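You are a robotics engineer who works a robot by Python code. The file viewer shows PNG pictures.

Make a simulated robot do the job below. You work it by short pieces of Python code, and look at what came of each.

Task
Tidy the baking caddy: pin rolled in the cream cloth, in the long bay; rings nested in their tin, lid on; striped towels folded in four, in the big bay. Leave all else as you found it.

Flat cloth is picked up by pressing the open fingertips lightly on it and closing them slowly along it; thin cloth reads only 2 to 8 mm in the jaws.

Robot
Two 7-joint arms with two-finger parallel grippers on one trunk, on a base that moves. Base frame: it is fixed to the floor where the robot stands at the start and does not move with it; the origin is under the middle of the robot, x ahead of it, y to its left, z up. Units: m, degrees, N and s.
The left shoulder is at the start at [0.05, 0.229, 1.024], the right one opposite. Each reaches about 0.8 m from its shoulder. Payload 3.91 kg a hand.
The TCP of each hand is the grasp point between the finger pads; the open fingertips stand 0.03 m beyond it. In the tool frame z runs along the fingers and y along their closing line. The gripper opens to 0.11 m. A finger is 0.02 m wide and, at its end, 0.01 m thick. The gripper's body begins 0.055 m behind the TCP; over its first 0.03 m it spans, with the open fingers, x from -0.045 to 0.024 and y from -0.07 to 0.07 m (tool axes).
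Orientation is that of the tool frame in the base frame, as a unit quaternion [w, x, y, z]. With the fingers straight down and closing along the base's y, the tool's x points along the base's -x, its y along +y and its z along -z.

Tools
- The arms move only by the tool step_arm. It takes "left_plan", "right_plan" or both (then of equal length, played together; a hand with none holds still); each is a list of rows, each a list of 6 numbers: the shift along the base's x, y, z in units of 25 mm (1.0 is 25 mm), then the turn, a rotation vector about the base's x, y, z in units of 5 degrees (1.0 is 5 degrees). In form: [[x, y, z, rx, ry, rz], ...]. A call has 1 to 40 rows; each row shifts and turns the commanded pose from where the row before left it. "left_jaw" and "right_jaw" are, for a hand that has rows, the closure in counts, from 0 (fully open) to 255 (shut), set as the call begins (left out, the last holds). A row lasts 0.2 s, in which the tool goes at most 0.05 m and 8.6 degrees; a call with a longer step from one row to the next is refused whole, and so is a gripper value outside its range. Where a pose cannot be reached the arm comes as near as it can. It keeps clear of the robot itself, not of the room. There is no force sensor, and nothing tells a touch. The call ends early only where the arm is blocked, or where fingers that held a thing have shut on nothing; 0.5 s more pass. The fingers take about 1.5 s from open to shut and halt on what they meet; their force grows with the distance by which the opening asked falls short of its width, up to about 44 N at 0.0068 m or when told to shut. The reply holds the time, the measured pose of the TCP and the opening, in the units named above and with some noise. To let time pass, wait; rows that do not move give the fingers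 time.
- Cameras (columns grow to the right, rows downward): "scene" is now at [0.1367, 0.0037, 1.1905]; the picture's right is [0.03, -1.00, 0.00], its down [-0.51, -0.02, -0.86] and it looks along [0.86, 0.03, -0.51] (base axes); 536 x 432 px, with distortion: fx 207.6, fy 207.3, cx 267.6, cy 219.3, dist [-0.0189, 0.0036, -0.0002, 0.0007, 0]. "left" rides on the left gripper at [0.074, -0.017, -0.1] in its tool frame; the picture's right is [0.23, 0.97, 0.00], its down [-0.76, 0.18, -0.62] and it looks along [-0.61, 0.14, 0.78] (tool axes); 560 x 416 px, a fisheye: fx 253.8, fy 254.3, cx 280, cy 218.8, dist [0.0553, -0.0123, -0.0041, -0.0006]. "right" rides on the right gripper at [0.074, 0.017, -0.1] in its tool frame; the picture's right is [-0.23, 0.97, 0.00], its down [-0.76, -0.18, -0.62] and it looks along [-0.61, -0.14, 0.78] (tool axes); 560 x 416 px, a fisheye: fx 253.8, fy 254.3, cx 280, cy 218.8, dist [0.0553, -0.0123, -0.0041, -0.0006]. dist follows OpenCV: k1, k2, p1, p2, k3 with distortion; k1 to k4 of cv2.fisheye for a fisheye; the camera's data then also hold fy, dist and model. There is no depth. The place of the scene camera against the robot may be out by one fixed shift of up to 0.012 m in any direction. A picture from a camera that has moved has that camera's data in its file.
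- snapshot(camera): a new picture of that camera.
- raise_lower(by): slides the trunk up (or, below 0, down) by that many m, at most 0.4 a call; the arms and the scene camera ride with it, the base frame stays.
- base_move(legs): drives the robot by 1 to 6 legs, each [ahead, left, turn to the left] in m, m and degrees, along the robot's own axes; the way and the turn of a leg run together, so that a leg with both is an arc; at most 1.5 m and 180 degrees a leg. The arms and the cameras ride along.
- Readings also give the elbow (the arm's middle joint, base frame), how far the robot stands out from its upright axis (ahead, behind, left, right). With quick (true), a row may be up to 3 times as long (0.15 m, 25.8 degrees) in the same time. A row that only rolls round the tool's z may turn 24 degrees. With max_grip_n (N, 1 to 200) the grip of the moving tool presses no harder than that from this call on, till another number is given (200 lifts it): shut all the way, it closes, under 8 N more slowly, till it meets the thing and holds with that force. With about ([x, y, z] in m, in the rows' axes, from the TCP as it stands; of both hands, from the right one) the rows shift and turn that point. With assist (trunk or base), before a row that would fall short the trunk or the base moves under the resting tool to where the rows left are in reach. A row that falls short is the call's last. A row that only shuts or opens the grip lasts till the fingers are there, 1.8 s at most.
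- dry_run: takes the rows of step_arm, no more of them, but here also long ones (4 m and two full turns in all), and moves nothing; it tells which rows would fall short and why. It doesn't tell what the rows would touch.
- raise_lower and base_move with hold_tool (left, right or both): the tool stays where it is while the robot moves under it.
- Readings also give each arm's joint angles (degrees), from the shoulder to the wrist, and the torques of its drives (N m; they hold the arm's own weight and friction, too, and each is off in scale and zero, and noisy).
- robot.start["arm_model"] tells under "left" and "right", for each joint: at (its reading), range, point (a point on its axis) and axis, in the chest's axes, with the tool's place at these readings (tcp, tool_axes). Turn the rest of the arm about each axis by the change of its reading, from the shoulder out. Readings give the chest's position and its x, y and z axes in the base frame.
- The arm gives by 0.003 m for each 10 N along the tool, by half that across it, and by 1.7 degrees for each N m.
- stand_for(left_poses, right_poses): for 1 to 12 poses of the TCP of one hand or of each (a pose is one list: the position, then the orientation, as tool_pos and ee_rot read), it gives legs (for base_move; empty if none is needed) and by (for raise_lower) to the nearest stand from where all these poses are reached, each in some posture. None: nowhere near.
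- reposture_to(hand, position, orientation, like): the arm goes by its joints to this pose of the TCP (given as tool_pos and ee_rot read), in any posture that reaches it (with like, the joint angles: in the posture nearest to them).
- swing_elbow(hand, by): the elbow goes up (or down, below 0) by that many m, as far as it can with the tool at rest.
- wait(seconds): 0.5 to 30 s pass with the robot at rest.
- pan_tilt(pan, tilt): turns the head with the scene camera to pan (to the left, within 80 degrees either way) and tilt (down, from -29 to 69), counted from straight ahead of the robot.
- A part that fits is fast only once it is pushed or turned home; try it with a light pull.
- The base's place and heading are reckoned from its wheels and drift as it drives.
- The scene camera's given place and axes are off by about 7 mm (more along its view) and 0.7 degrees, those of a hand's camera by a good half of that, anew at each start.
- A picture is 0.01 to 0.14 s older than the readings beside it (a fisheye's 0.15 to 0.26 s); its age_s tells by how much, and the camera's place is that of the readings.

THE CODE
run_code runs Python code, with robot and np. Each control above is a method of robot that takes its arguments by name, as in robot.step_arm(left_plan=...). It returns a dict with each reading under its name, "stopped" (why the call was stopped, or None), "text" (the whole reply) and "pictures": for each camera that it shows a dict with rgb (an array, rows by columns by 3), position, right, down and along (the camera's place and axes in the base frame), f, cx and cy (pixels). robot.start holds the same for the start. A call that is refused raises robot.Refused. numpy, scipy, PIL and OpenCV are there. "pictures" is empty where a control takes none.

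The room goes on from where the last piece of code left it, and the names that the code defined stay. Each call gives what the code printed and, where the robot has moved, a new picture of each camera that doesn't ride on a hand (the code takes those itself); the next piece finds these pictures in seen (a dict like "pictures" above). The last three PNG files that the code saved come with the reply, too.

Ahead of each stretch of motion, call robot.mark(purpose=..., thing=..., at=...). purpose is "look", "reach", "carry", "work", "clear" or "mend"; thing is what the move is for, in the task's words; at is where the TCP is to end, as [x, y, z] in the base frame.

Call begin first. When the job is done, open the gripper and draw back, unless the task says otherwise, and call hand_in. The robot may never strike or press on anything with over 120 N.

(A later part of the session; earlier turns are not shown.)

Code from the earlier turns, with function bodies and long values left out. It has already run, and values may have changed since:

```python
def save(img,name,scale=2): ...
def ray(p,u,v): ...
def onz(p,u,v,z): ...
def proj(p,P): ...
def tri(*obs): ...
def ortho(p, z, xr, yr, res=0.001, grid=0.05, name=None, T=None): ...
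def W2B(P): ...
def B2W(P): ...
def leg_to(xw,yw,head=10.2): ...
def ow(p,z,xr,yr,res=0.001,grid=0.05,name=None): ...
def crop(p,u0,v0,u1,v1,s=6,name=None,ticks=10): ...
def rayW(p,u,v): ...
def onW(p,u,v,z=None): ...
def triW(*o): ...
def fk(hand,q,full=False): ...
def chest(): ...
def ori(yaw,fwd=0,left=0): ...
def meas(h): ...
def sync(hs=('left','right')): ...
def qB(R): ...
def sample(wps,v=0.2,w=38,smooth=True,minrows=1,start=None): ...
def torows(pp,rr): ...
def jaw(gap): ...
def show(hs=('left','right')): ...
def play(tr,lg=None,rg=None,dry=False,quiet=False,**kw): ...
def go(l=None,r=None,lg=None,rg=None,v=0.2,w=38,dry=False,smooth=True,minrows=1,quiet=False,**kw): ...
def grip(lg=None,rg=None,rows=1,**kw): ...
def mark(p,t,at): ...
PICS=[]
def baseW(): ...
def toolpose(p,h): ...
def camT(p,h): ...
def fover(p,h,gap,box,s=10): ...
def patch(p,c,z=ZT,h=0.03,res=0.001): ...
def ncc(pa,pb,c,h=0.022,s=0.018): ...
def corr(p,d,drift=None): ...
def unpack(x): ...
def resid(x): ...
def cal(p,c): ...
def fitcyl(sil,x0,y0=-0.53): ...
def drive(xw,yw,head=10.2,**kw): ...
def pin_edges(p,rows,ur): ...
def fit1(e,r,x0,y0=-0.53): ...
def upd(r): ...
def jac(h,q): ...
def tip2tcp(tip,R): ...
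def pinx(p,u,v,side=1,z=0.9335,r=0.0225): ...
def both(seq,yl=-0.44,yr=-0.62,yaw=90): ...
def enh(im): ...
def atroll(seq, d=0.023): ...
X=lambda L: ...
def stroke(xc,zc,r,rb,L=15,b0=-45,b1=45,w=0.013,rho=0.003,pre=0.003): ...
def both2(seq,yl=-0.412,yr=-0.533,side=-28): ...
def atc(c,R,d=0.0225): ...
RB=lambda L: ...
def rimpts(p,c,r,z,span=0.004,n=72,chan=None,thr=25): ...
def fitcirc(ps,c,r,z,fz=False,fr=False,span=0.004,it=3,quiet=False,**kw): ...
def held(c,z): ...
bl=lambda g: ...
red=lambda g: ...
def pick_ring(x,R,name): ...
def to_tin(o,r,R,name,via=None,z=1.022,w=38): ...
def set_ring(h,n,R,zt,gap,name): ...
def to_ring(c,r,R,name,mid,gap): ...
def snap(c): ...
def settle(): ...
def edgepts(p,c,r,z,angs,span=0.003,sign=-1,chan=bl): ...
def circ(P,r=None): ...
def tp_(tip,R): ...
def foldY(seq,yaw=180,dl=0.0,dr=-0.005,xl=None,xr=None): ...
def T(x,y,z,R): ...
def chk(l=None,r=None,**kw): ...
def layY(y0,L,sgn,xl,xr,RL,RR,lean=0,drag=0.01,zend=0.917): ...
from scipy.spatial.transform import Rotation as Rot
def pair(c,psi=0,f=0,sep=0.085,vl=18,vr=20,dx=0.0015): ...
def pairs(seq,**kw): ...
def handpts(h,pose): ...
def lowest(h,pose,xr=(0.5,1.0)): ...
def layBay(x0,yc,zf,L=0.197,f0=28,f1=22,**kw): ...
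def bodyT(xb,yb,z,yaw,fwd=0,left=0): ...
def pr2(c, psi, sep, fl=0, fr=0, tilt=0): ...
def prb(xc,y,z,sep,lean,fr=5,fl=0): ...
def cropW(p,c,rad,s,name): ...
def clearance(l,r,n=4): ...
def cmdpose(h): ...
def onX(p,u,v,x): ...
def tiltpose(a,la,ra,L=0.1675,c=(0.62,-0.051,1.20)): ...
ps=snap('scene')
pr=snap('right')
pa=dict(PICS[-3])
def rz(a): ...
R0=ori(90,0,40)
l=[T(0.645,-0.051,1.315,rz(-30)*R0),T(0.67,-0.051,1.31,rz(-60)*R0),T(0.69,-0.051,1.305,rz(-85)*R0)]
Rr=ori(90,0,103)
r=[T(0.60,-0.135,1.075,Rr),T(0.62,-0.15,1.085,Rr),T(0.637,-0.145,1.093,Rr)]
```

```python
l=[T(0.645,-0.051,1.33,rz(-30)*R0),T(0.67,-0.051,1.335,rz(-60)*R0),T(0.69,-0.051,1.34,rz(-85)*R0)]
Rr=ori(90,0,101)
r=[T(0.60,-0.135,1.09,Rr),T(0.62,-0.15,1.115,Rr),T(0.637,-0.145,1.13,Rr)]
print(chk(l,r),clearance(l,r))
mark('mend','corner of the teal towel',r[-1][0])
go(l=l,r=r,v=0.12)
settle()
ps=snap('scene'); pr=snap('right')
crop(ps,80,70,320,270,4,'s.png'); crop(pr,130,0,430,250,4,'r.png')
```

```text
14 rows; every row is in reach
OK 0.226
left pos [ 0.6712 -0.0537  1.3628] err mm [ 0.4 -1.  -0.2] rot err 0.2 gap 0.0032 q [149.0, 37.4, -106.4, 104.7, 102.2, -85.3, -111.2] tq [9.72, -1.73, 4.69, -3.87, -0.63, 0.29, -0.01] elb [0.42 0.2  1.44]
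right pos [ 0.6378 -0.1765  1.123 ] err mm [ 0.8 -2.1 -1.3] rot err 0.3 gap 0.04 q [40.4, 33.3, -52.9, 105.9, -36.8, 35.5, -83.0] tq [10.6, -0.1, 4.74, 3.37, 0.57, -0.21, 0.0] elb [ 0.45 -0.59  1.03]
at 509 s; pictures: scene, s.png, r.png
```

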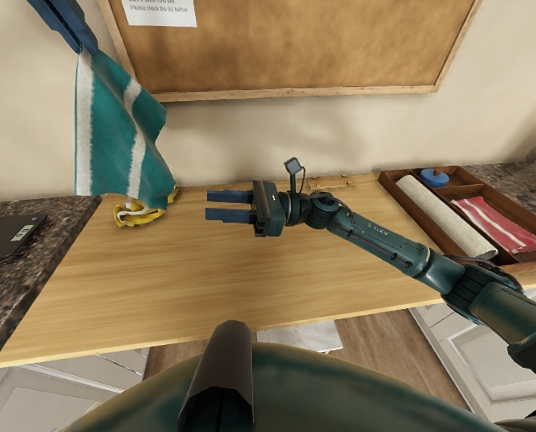

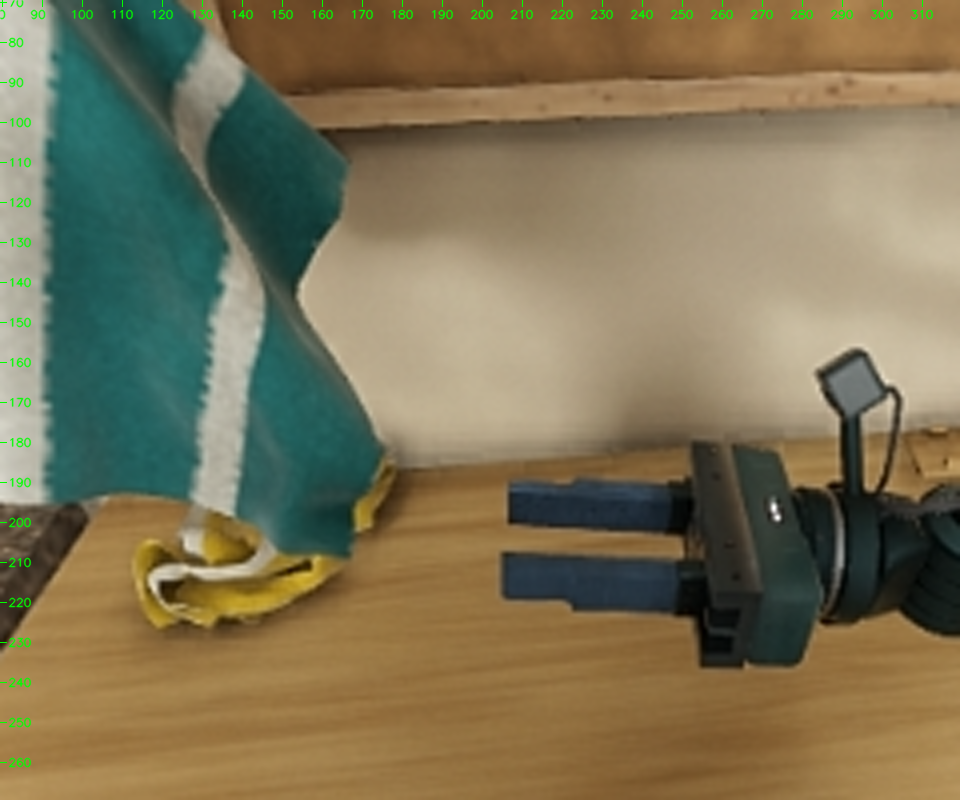

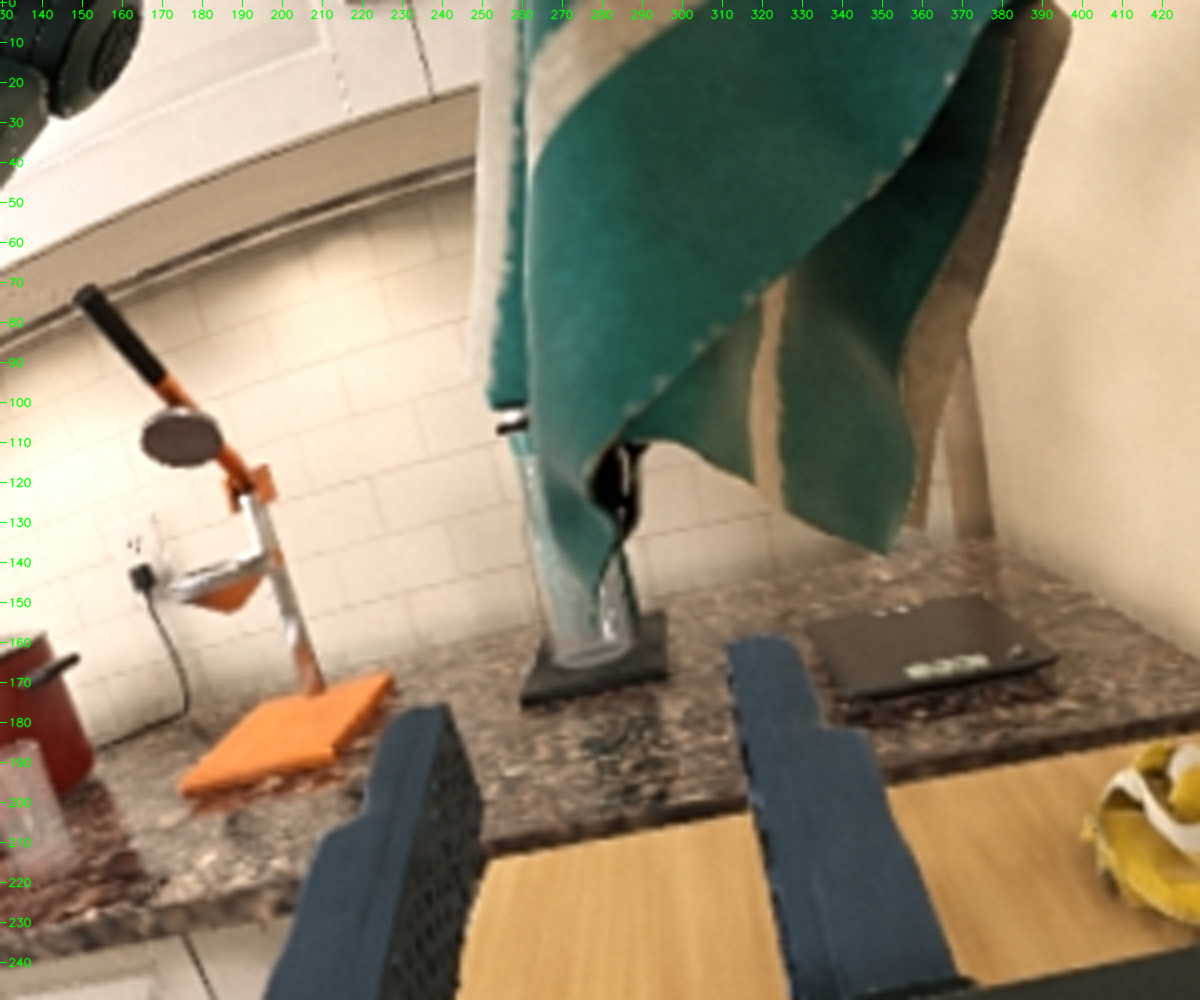

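```python
print('corner',triW((ps,167.3,209),(pr,278,149)))
print('notch',triW((ps,168,196),(pr,277,120)))
print('bulge',triW((ps,175,181),(pr,290,103)))
pp,RR=meas('right')[:2]
tip=pp+RR.apply([0,0,0.03])
for s in (-1,1):
    for dx in (-0.01,0.01):
        P=tip+RR.apply([dx,s*0.02,0]); print(P.round(4),np.round(proj(ps,W2B(P))[:2],1),np.round(proj(pr,W2B(P))[:2],1))
```

```text
corner (array([ 0.6326, -0.0874,  1.1328]), [0.0056, 0.0056])
notch (array([ 0.6377, -0.0956,  1.1561]), [0.0059, 0.0059])
bulge (array([ 0.6522, -0.1096,  1.1698]), [0.0023, 0.0023])
[ 0.6177 -0.1453  1.1191] [202.1 214.3] [252.  202.6]
[ 0.6177 -0.1492  1.1387] [202.  205.3] [242.2 175.5]
[ 0.6577 -0.1452  1.1191] [203.7 199.6] [314.8 190.2]
[ 0.6577 -0.1492  1.1387] [203.6 190.8] [309.4 161.2]
at 509 s; pictures: none, as the robot has not moved
```

```python
o,d=rayW(pr,278,149); C=o+d*(-0.082-o[1])/d[1]; print(C.round(4))
o,d=rayW(pr,265,125); print((o+d*(-0.062-o[1])/d[1]).round(4))
tgt=T(C[0]-0.002,-0.058,C[2]+0.017,Rr)
mark('mend','corner of the teal towel',tgt[0])
go(r=[T(C[0]-0.002,-0.11,C[2]+0.007,Rr),tgt],v=0.08)
settle()
ps=snap('scene'); pr=snap('right')
crop(ps,110,140,230,240,8,'s.png'); crop(pr,180,80,380,250,5,'r.png')
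```

```text
[ 0.6354 -0.082   1.1365]
[ 0.6273 -0.062   1.1565]
right pos [ 0.6343 -0.0896  1.1471] err mm [ 0.8 -2.2 -0.7] rot err 0.3 gap 0.04 q [49.9, 22.2, -62.8, 102.6, -40.9, 24.0, -78.3] tq [11.34, -1.98, 4.8, 3.11, 0.31, -0.32, 0.0] elb [ 0.5  -0.54  1.04]
at 512 s; pictures: scene, s.png, r.png
```

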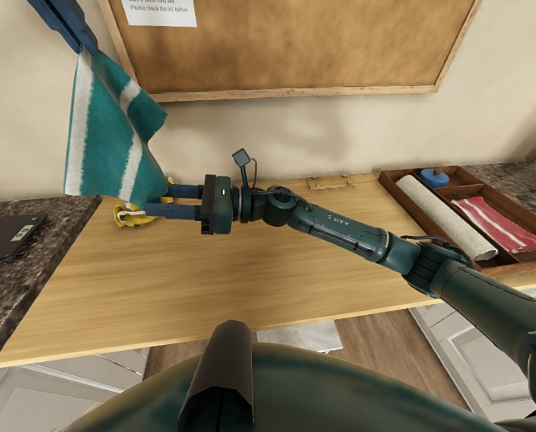

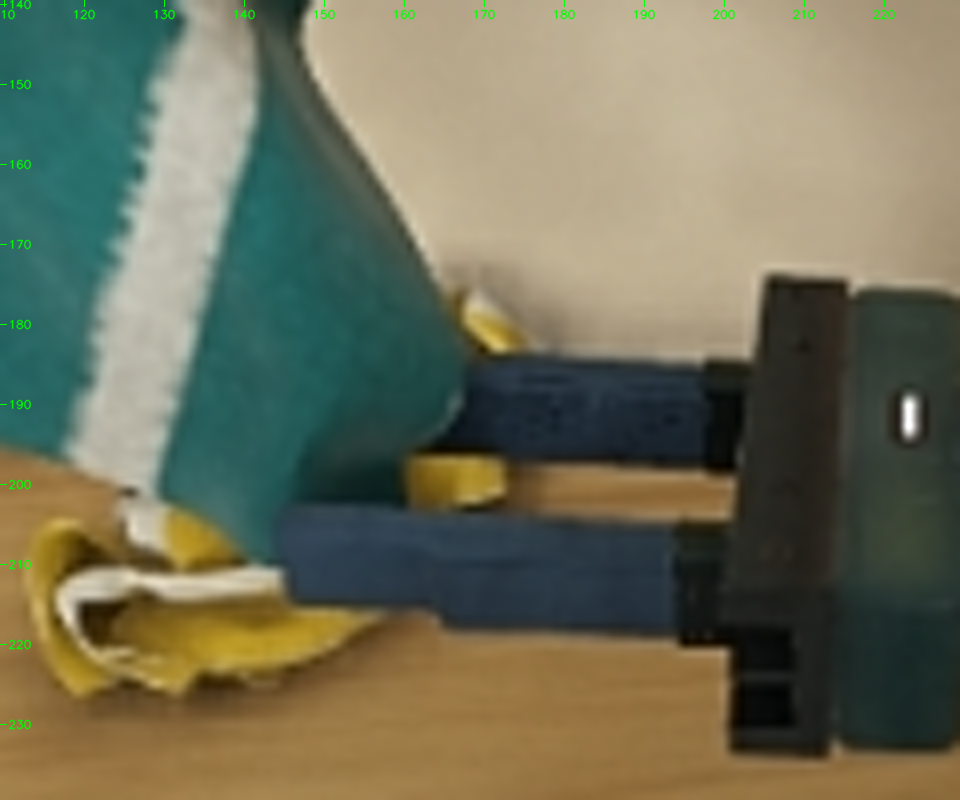

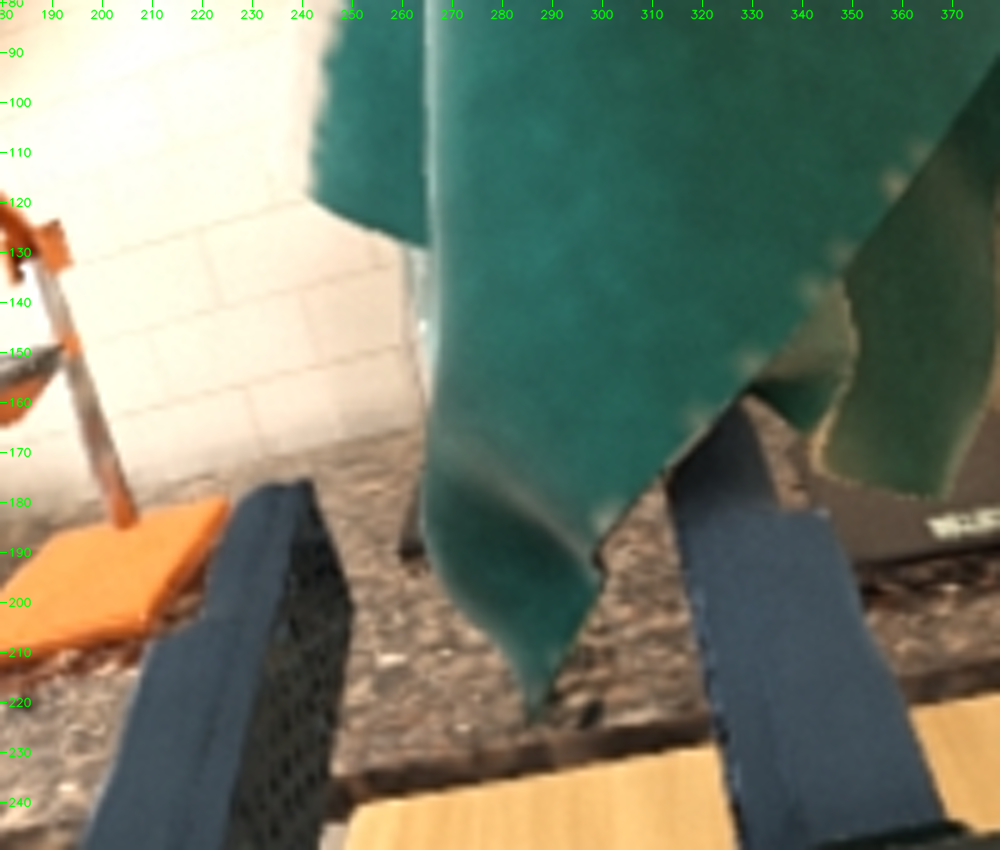

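```python
go(r=[T(C[0]-0.001,-0.053,C[2]+0.018,Rr)],v=0.08,quiet=True)
grip(rg=0,max_grip_n=25)
settle()
ps=snap('scene'); pr=snap('right')
crop(ps,110,140,230,240,8,'s.png'); crop(pr,180,80,380,250,5,'r.png')
```

```text
right pos [ 0.6351 -0.0845  1.148 ] err mm [ 0.6 -2.  -0.8] rot err 0.4 gap 0.0018 q [50.4, 21.4, -63.1, 101.9, -41.3, 23.7, -78.4] tq [12.37, -1.43, 4.76, 3.52, 0.39, -0.31, 0.02] elb [ 0.5  -0.53  1.04]
at 516 s; pictures: scene, s.png, r.png
```

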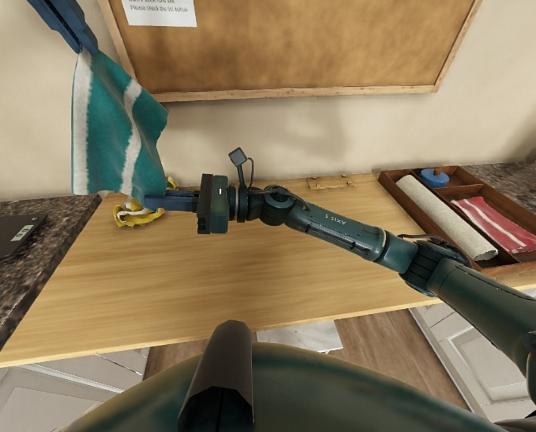

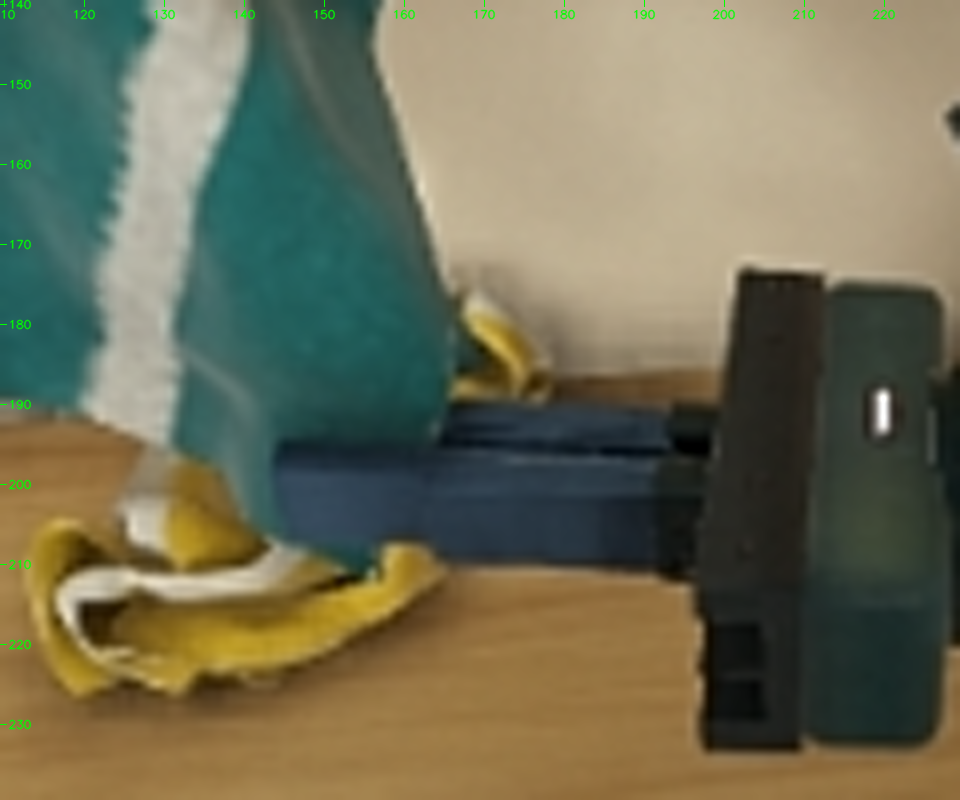

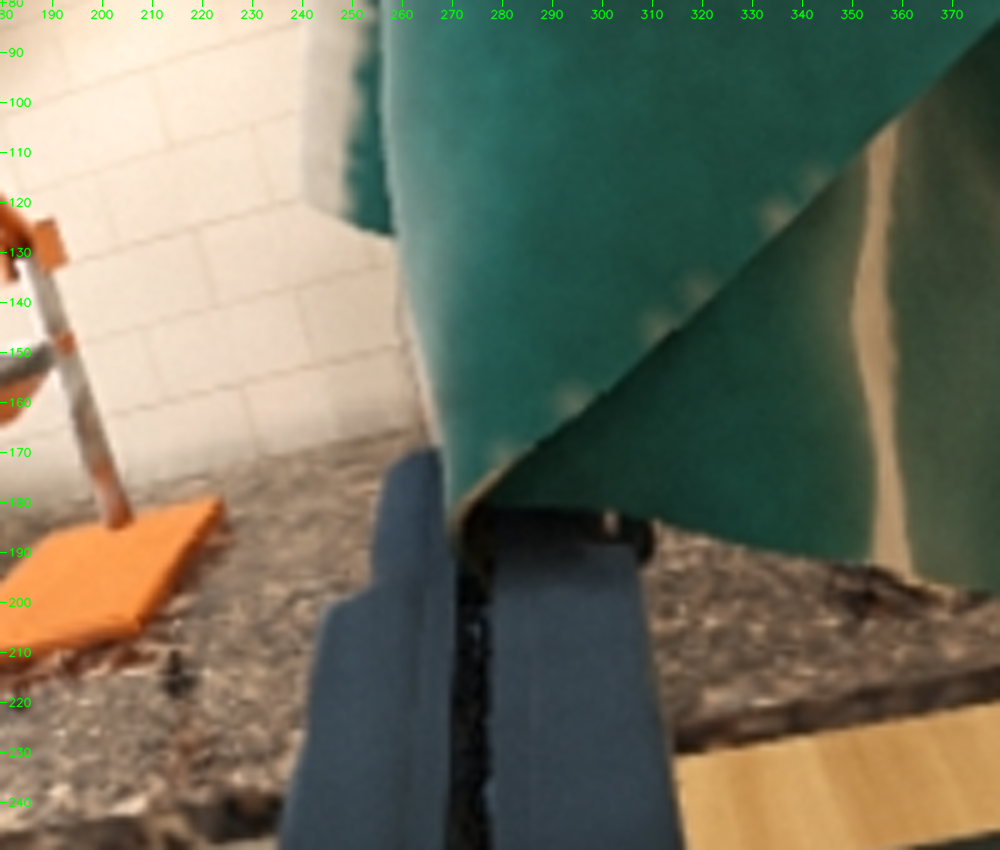

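```python
def rollR(lean,roll): return ori(90,0,lean)*Rot.from_euler('z',roll,degrees=True)
print((rollR(60,180)*ori(-90,0,60).inv()).magnitude(), rollR(90,90).apply([1,0,0]).round(2))
RL=rz(-85)*R0
r1=[T(0.635,-0.10,1.19,rollR(92,30)),T(0.635,-0.15,1.24,rollR(82,65))]
l1=[T(0.695,-0.035,1.31,RL),T(0.70,-0.01,1.26,RL)]
r2=[T(0.645,-0.18,1.31,rollR(74,105)),T(0.655,-0.20,1.38,rollR(66,145)),T(0.66,-0.21,1.425,rollR(60,180))]
l2=[T(0.69,0.02,1.29,ori(0,30,-10)),T(0.68,0.02,1.25,ori(-15,15,-30)),T(0.67,-0.02,1.20,ori(-30,5,-45))]
for a,b in zip(l1,r1): print(np.linalg.norm((a[0]+a[1].apply([0,0,0.03]))-(b[0]+b[1].apply([0,0,0.03]))).round(3))
print(chk(l1+l2,r1+r2),clearance(l1+l2,r1+r2))
for yaw in (-90,-60,0,90):
    l2b=l2[:1]+[T(0.67,-0.02,1.20,ori(yaw,0,-55))]
    print(yaw,chk(l1+l2b))
```

```text
0.0 [1. 0. 0.]
0.149
0.156
27 rows; every row is in reach
OK 0.112
18 rows; left hand would fall short: row 13, 14, 15, 16, 17 (row 13: joint 6, 7 at its end (1 is at the shoulder); short by 0.008 m and 8.0 degrees; another posture of the arm reaches the last pose; with assist the robot looks for a place from which the rows are in reach)
-90 left hand would fall short: row 13, 14, 15, 16, 17 (row 13: joint 6, 7 at its end (1 is at the shoulder); short by 0.008 m and 8.0 degrees; another posture of the arm reaches the last pose; with assist the robot looks for a place from which the rows are in reach)
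16 rows; left hand would fall short: row 14, 15 (row 14: joint 6, 7 at its end (1 is at the shoulder); short by 0.008 m and 5.0 degrees; another posture of the arm reaches the last pose; with assist the robot looks for a place from which the rows are in reach)
-60 left hand would fall short: row 14, 15 (row 14: joint 6, 7 at its end (1 is at the shoulder); short by 0.008 m and 5.0 degrees; another posture of the arm reaches the last pose; with assist the robot looks for a place from which the rows are in reach)
14 rows; every row is in reach
0 OK
22 rows; every row is in reach
90 OK
at 516 s; pictures: scene
```

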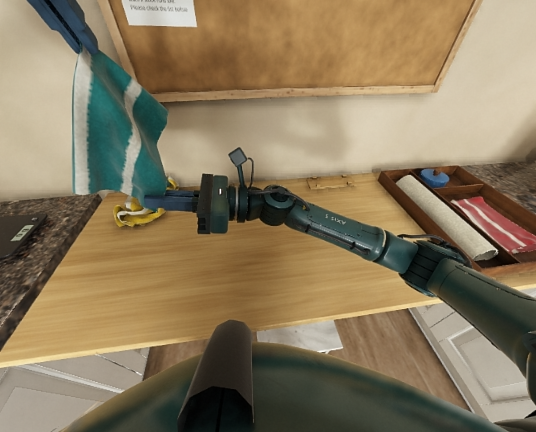

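```python
r1=[T(0.635,-0.11,1.19,rollR(92,30)),T(0.635,-0.17,1.24,rollR(82,65))]
l1=[T(0.695,-0.035,1.31,RL),T(0.70,-0.01,1.26,RL)]
r2=[T(0.645,-0.19,1.31,rollR(74,105)),T(0.655,-0.20,1.38,rollR(66,145)),T(0.66,-0.21,1.425,rollR(60,180))]
l2=[T(0.695,0.015,1.28,ori(10,32,-8)),T(0.68,0.0,1.25,ori(20,18,-28)),T(0.665,-0.03,1.22,ori(30,5,-48))]
print(chk(l1+l2,r1+r2),clearance(l1+l2,r1+r2))
mark('mend','teal striped towel',r2[-1][0])
go(l=l1,r=r1,v=0.15,quiet=True)
go(l=[l1[-1]]+l2,r=[T(0.637,-0.175,1.25,rollR(81,70))]+r2,lg=0.05,v=[0.02,0.15,0.15,0.15])
settle()
ps=snap('scene'); pl=snap('left')
save(ps['rgb'],'s.png',2); save(pl['rgb'],'l.png',2)
```

```text
27 rows; every row is in reach
OK 0.125
left pos [ 0.6638 -0.0085  1.2407] err mm [ 0.5 -0.8  0.7] rot err 0.2 gap 0.0496 q [124.9, 64.5, -107.8, 101.8, 143.7, -68.5, -118.3] tq [10.03, -4.11, 6.22, -0.88, 0.48, 0.44, -0.05] elb [0.41 0.3  1.31]
right pos [ 0.6605 -0.2385  1.4392] err mm [ 0.5 -2.6 -0.8] rot err 0.5 gap 0.0018 q [146.9, 30.0, -120.9, 78.1, 3.5, 65.3, 123.2] tq [11.58, -1.97, 4.11, -4.1, 0.8, -0.65, 0.06] elb [ 0.43 -0.57  1.45]
at 524 s; pictures: scene, s.png, l.png
```

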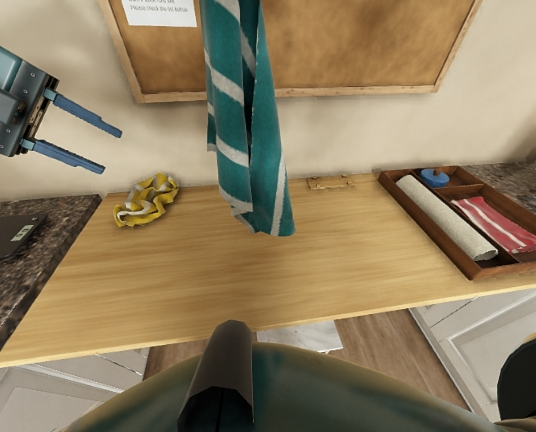

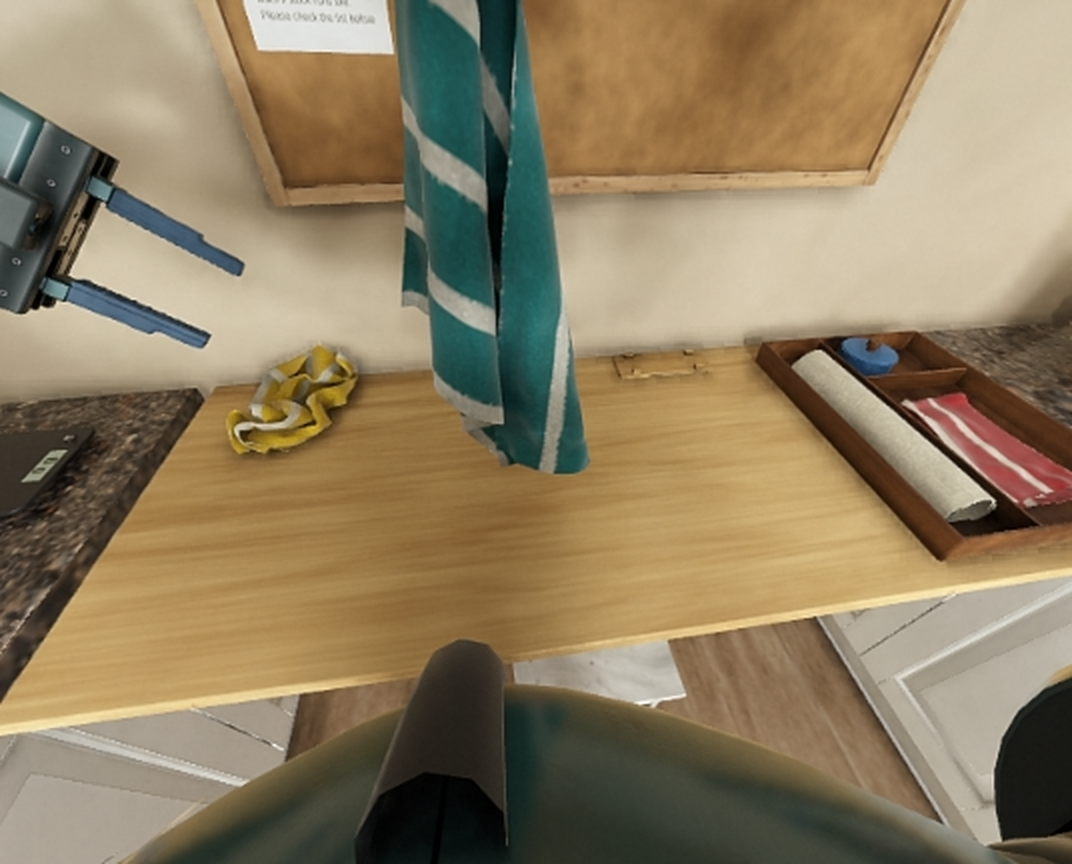

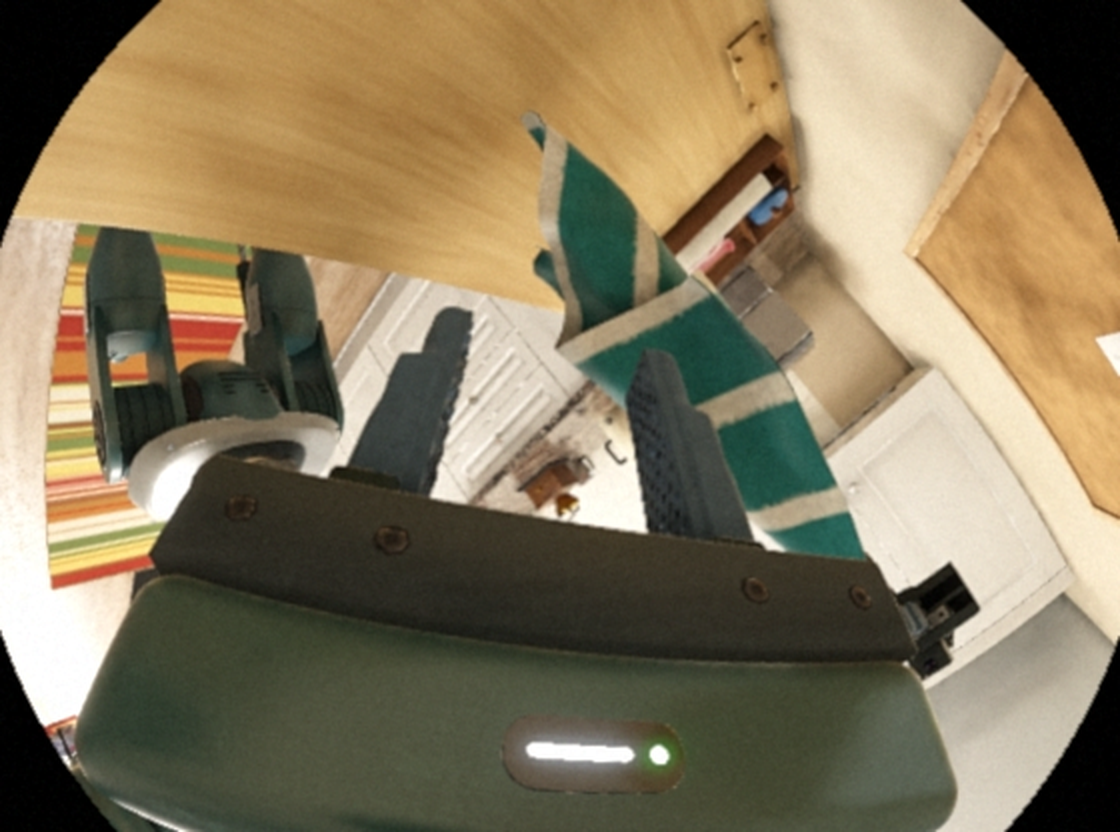

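```python
pr=snap('right')
print('B?',triW((ps,251,211.5),(pl,279,174)))
print('bend near',triW((ps,218,193),(pl,279,174)),triW((ps,218,193),(pl,310,155)))
print('bend far',triW((ps,201,153),(pl,352,138)))
save(pr['rgb'],'r.png',2); crop(ps,170,60,330,250,5,'s.png'); crop(pl,240,40,440,290,4,'l.png')
```

```text
B? (array([ 0.5962, -0.2284,  1.1357]), [0.0017, 0.0017])
bend near (array([ 0.6167, -0.178 ,  1.1596]), [0.0015, 0.0015]) (array([ 0.6494, -0.1818,  1.1554]), [0.016, 0.016])
bend far (array([ 0.7067, -0.1535,  1.1932]), [0.0067, 0.0067])
at 526 s; pictures: r.png, s.png, l.png
```

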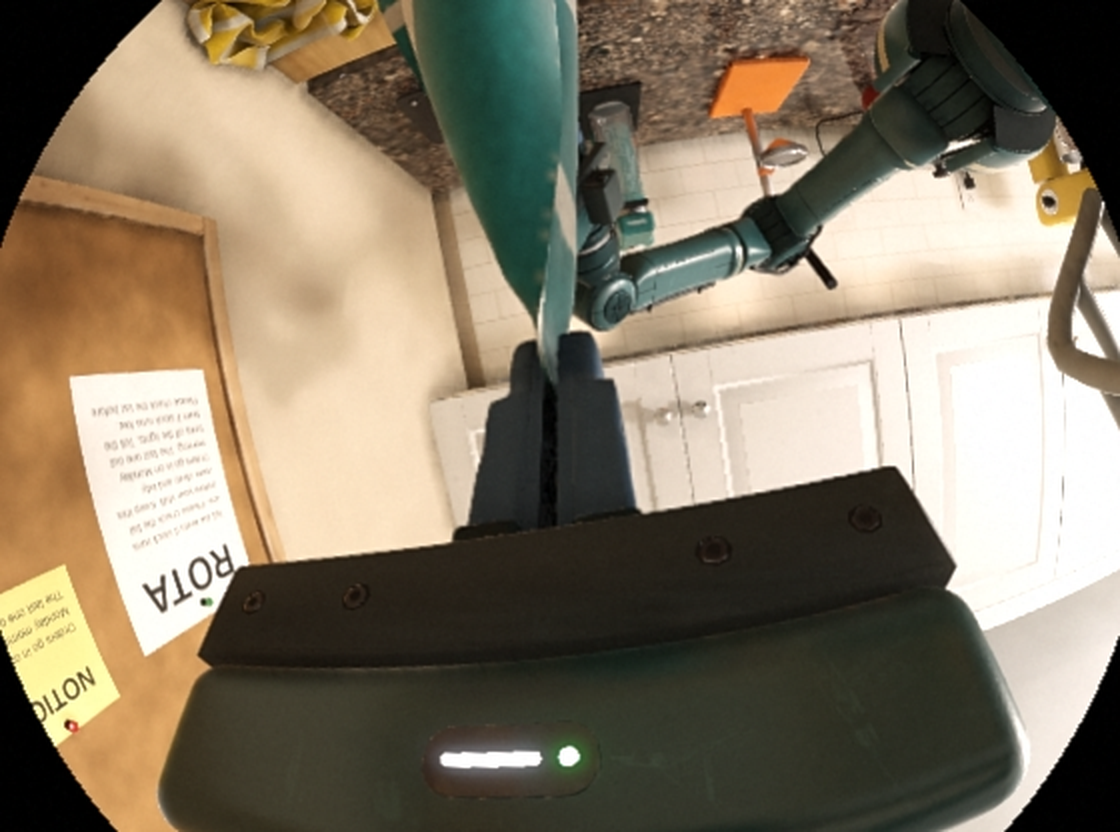

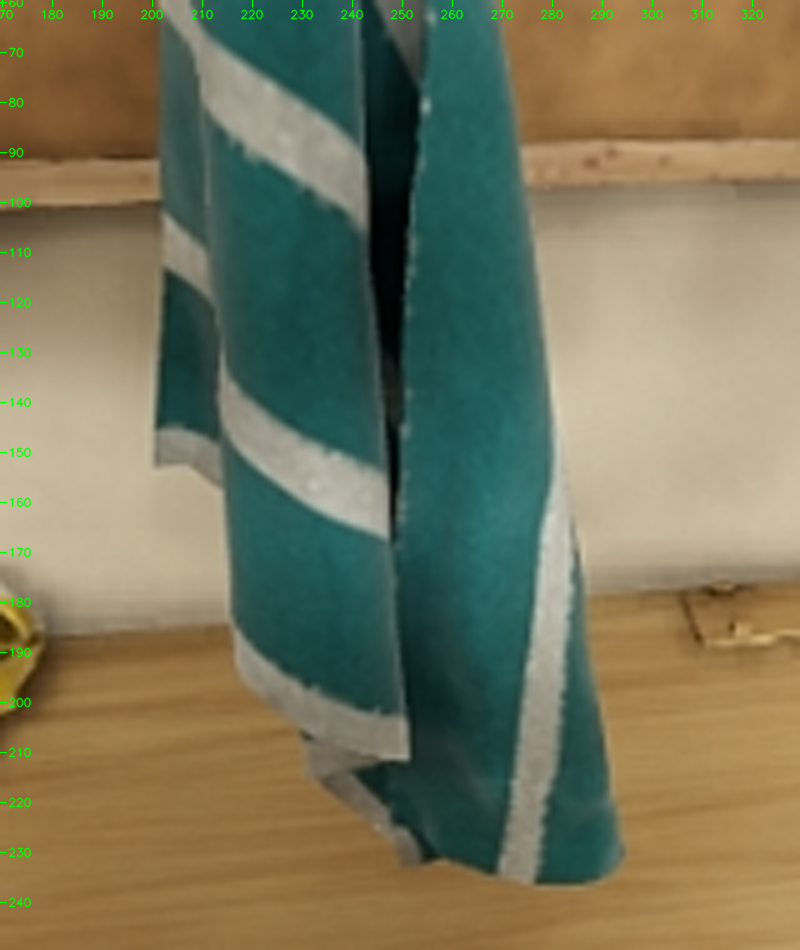

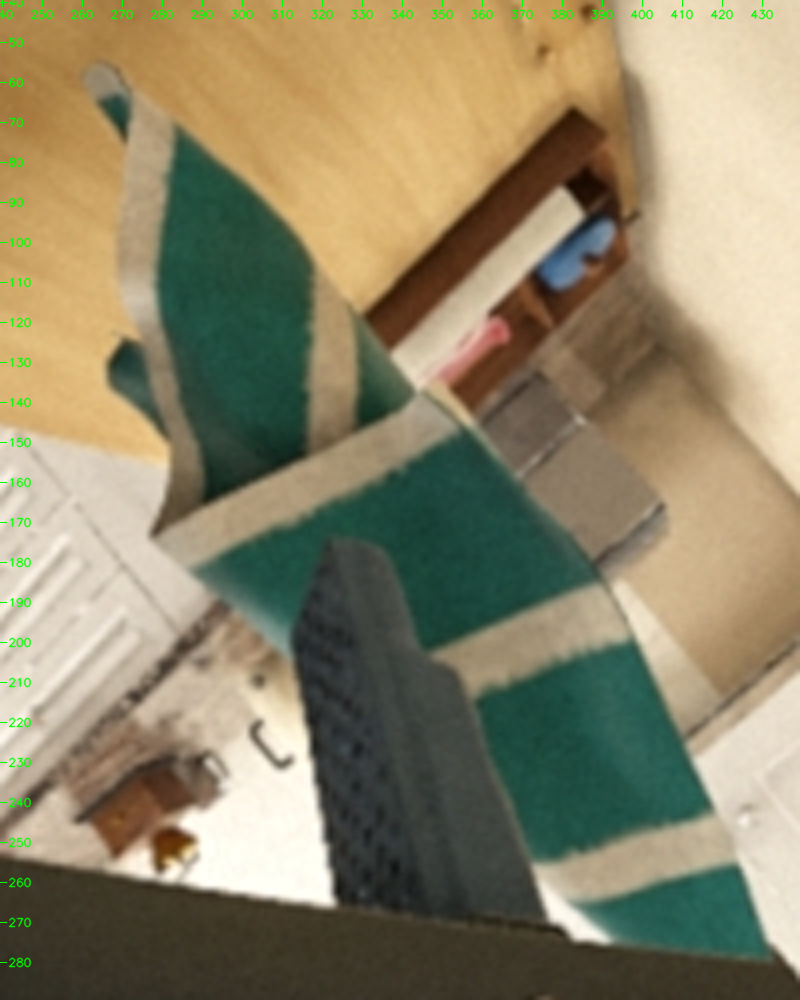

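```python
RB=rz(-29)*ori(90,0,-85)
r=[T(0.62,-0.21,1.41,rz(22)*ori(-90,0,57)),T(0.575,-0.21,1.395,rz(45)*ori(-90,0,55))]
l=[T(0.645,-0.03,1.20,rz(-12)*ori(60,0,-66)),T(0.605,-0.07,1.18,RB)]
print(chk(l,r),clearance(l,r))
print(chk(l+[T(0.555,-0.16,1.172,RB)],r+[r[-1]]),clearance(l+[T(0.555,-0.16,1.172,RB)],r+[r[-1]]))
```

```text
12 rows; every row is in reach
OK 0.268
14 rows; every row is in reach
OK 0.224
at 526 s; pictures: scene
```

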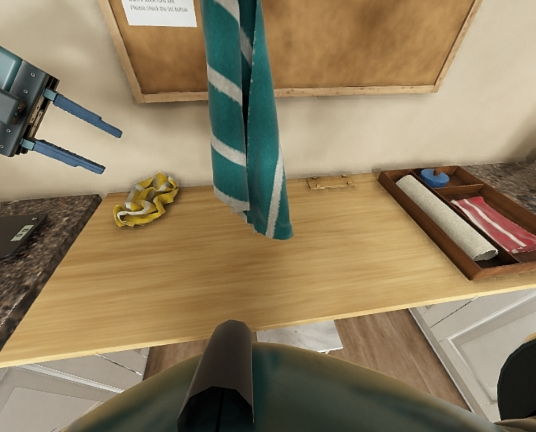

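```python
r=[T(0.62,-0.21,1.41,rz(22)*ori(-90,0,57)),T(0.575,-0.21,1.39,rz(48)*ori(-90,0,55))]
l=[T(0.645,-0.03,1.195,rz(-12)*ori(60,0,-66)),T(0.605,-0.07,1.17,RB)]
mark('mend','second corner of the teal towel',l[-1][0])
go(l=l,r=r,v=0.12)
settle(); settle()
ps=snap('scene'); pl=snap('left')
crop(ps,60,60,330,300,4,'s.png'); crop(pl,130,40,430,290,4,'l.png')
```

```text
left pos [ 0.62   -0.0448  1.1734] err mm [ 0.5 -0.9  0.8] rot err 0.2 gap 0.0496 q [69.2, 57.2, -67.8, 93.6, 163.6, -85.0, -84.3] tq [11.67, 1.92, 6.2, 1.65, 0.95, 0.05, 0.08] elb [0.45 0.27 1.17]
right pos [ 0.5946 -0.2289  1.4059] err mm [ 1.3 -2.5 -1.3] rot err 0.2 gap 0.0018 q [133.4, 19.1, -108.7, 65.0, 4.9, 102.1, 99.5] tq [12.93, -0.52, 3.92, -3.44, 0.84, -0.17, 0.03] elb [ 0.49 -0.52  1.43]
at 530 s; pictures: scene, s.png, l.png
```

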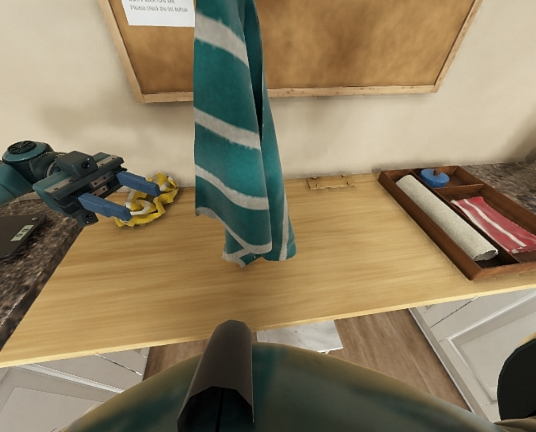

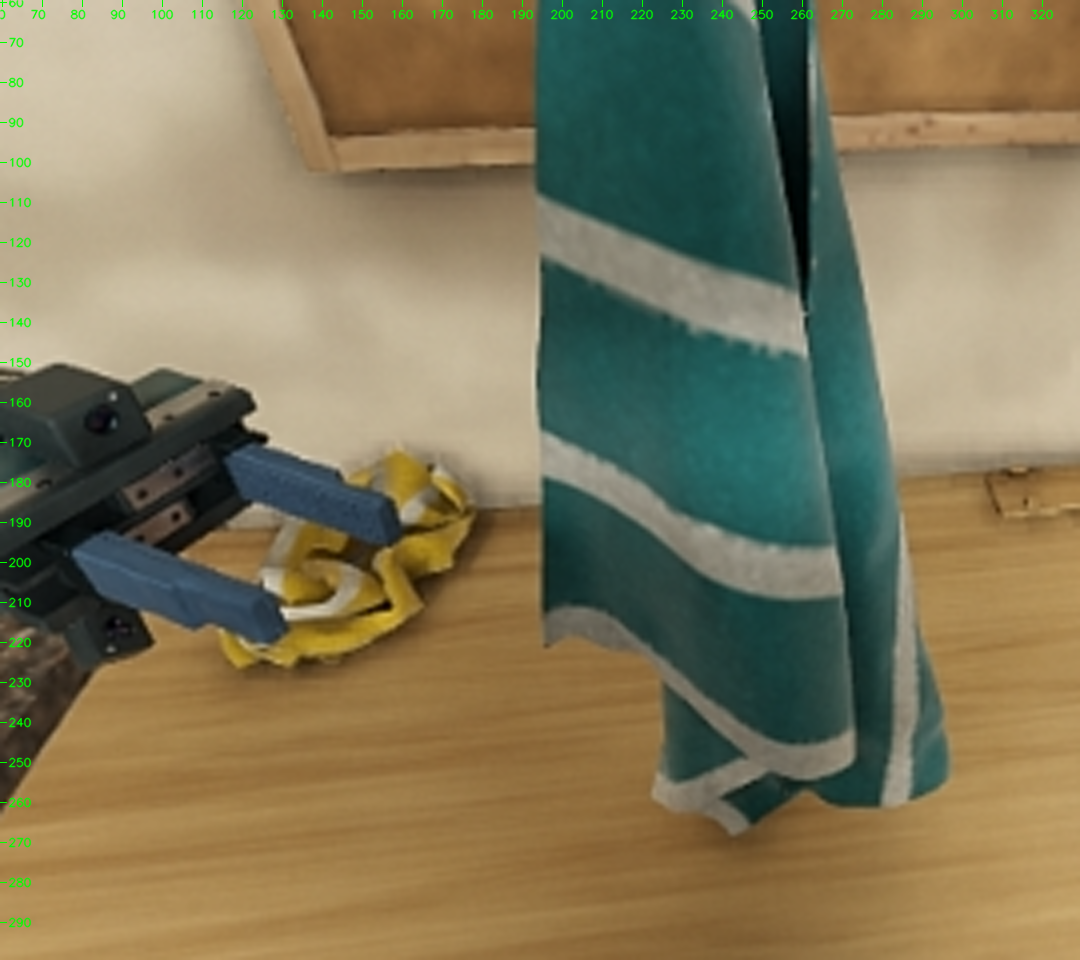

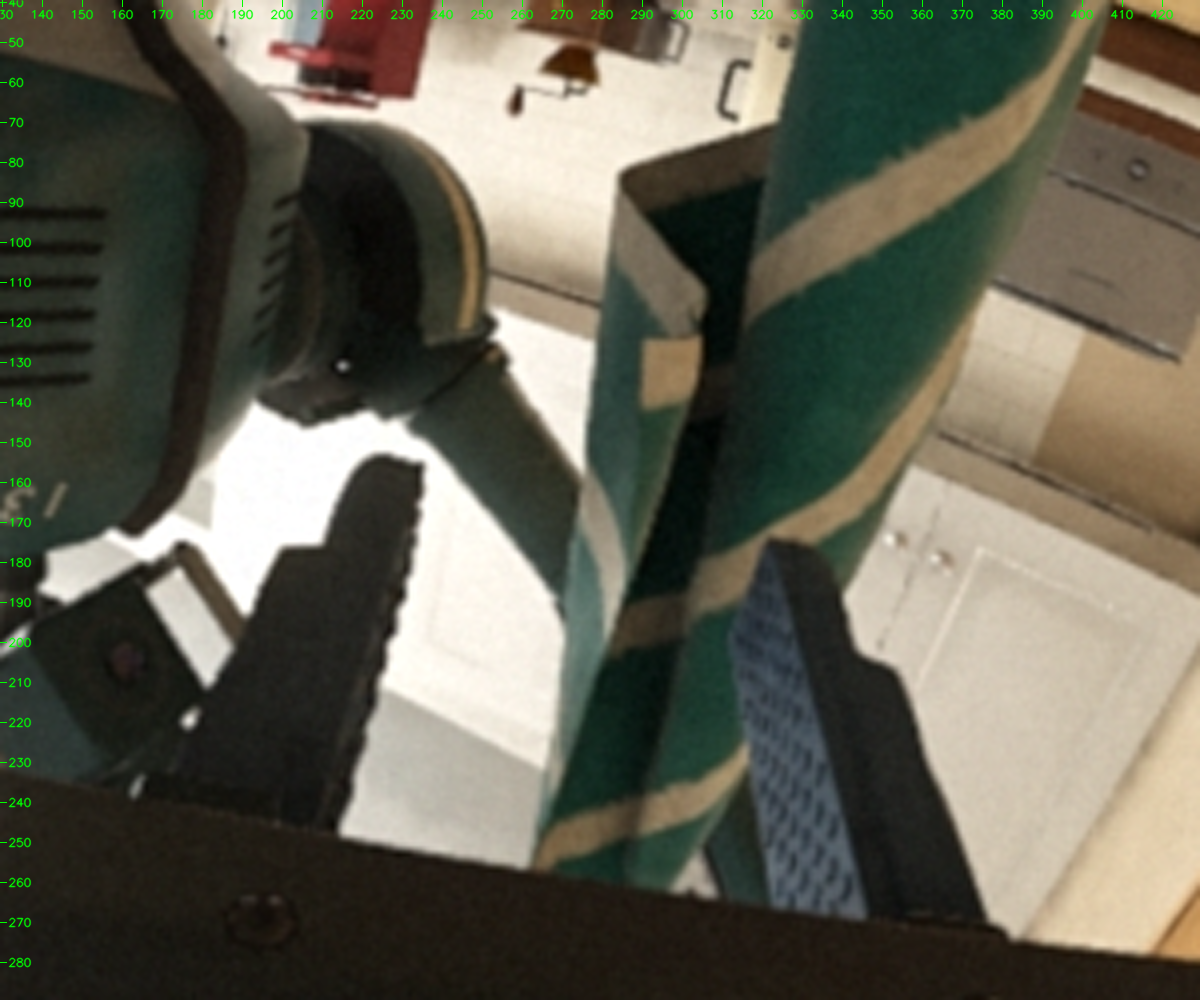

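```python
print('B',triW((ps,195.5,221),(pl,290,124)))
print('B stripe top',triW((ps,195.5,213.5),(pl,290,142)))
print('bend',triW((ps,203,218),(pl,304,123)),triW((ps,212,220),(pl,305,114)))
print('fold',triW((ps,273,249),(pl,285,83)),triW((ps,255,254),(pl,285,83)))
print('stripe1',triW((ps,195,178),(pl,283,191)))
pp,RR=meas('left')[:2]
tip=pp+RR.apply([0,0,0.03])
for s in (-1,1):
    for dx in (-0.01,0.01):
        P=tip+RR.apply([dx,s*0.025,0]); print(P.round(4),np.round(proj(ps,W2B(P))[:2],1),np.round(proj(pl,W2B(P))[:2],1))
```

```text
B (array([ 0.5719, -0.1463,  1.1519]), [0.0029, 0.0029])
B stripe top (array([ 0.5743, -0.1491,  1.1664]), [0.0046, 0.0046])
bend (array([ 0.5805, -0.1555,  1.1486]), [0.0031, 0.0031]) (array([ 0.5761, -0.1681,  1.1441]), [0.0011, 0.0011])
fold (array([ 0.5143, -0.249 ,  1.1299]), [0.0039, 0.0039]) (array([ 0.52  , -0.226 ,  1.1251]), [0.002, 0.002])
stripe1 (array([ 0.5787, -0.1593,  1.2193]), [0.0034, 0.0034])
[ 0.5828 -0.0596  1.1806] [125.3 204.9] [231.8 184.4]
[ 0.5836 -0.058   1.1606] [131.1 215.4] [236.6 154.8]
[ 0.6266 -0.0837  1.1805] [152.  184.6] [310.9 200.3]
[ 0.6274 -0.0822  1.1606] [156.  194.9] [321.2 173.1]
at 530 s; pictures: none, as the robot has not moved
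```

```python
tgt=T(0.568,-0.173,1.160,RB)
mark('mend','second corner of the teal towel',tgt[0])
go(l=[T(0.593,-0.128,1.164,RB),tgt],lg=0.036,v=0.08)
settle()
ps=snap('scene'); pl=snap('left')
crop(ps,140,150,280,280,7,'s.png'); crop(pl,180,80,380,260,5,'l.png')
```

```text
left pos [ 0.5829 -0.1481  1.1628] err mm [ 0.4 -1.2  0.2] rot err 0.1 gap 0.0356 q [54.8, 44.6, -52.3, 105.7, 147.3, -70.9, -70.6] tq [11.84, 1.83, 5.24, 1.91, 0.86, 0.32, 0.01] elb [0.48 0.23 1.1 ]
at 534 s; pictures: scene, s.png, l.png
```

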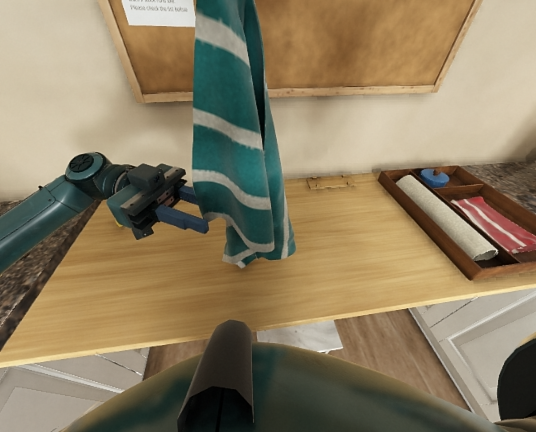

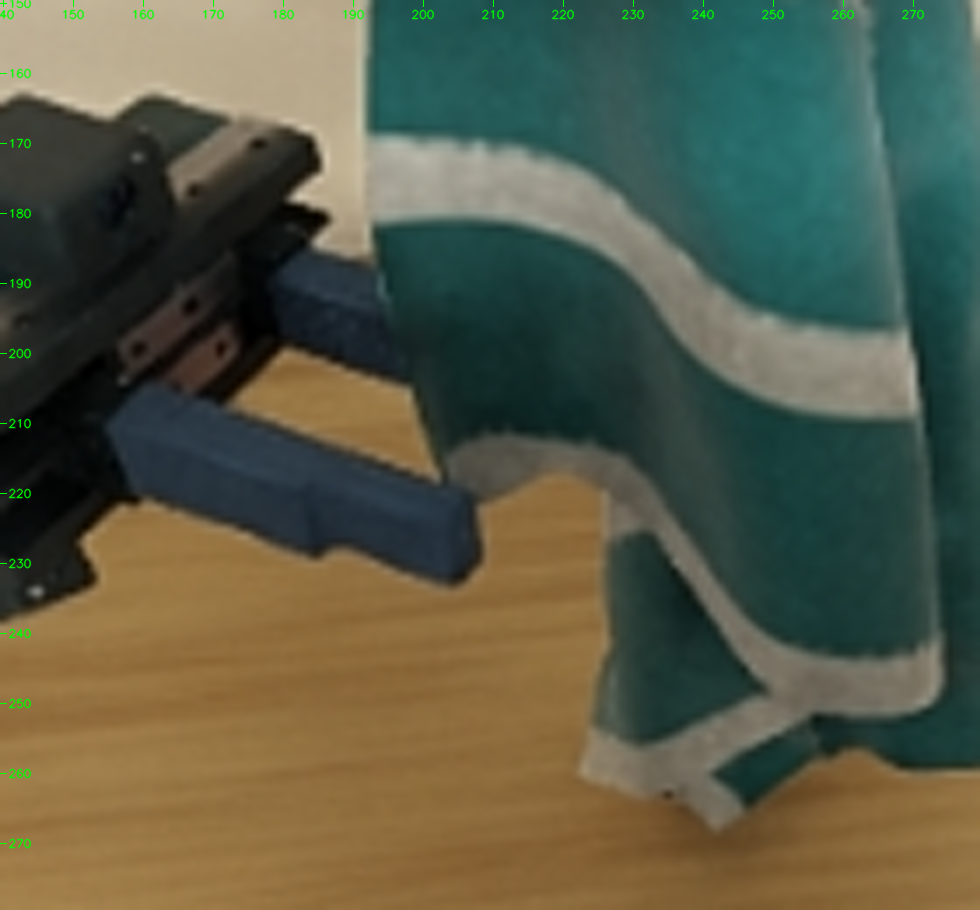

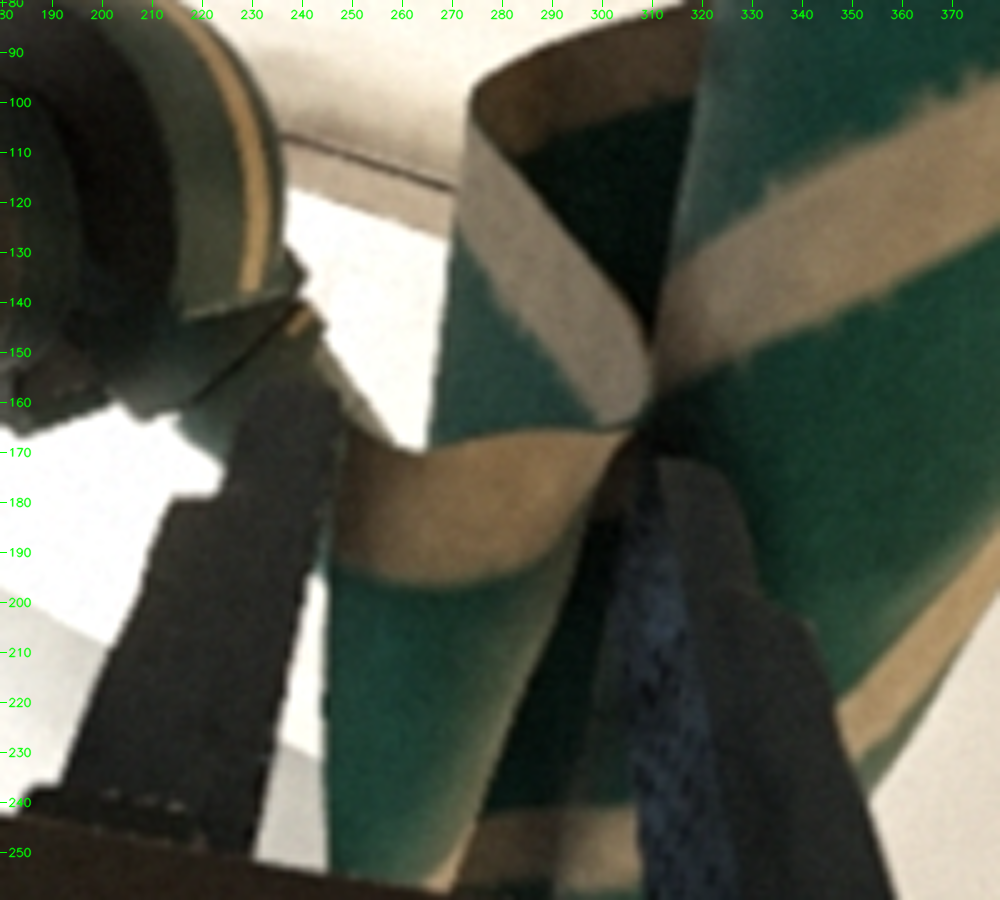

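```python
nrm=RB.apply([0,-1,0]); print(nrm.round(2))
c=np.array([0.568,-0.173,1.160])+nrm*0.009
go(l=[T(*c,RB)],lg=0.052,v=0.03,minrows=3)
settle()
ps=snap('scene'); pl=snap('left')
crop(ps,140,150,280,280,7,'s.png'); crop(pl,180,80,380,260,5,'l.png')
```

```text
[-0.87  0.48 -0.  ]
left pos [ 0.5749 -0.1437  1.1627] err mm [ 0.3 -1.2  0.1] rot err 0.1 gap 0.0526 q [53.8, 46.0, -51.7, 107.6, 147.6, -70.4, -70.6] tq [11.3, 2.27, 5.99, 2.37, 0.98, 0.25, 0.02] elb [0.47 0.24 1.1 ]
at 536 s; pictures: scene, s.png, l.png
```

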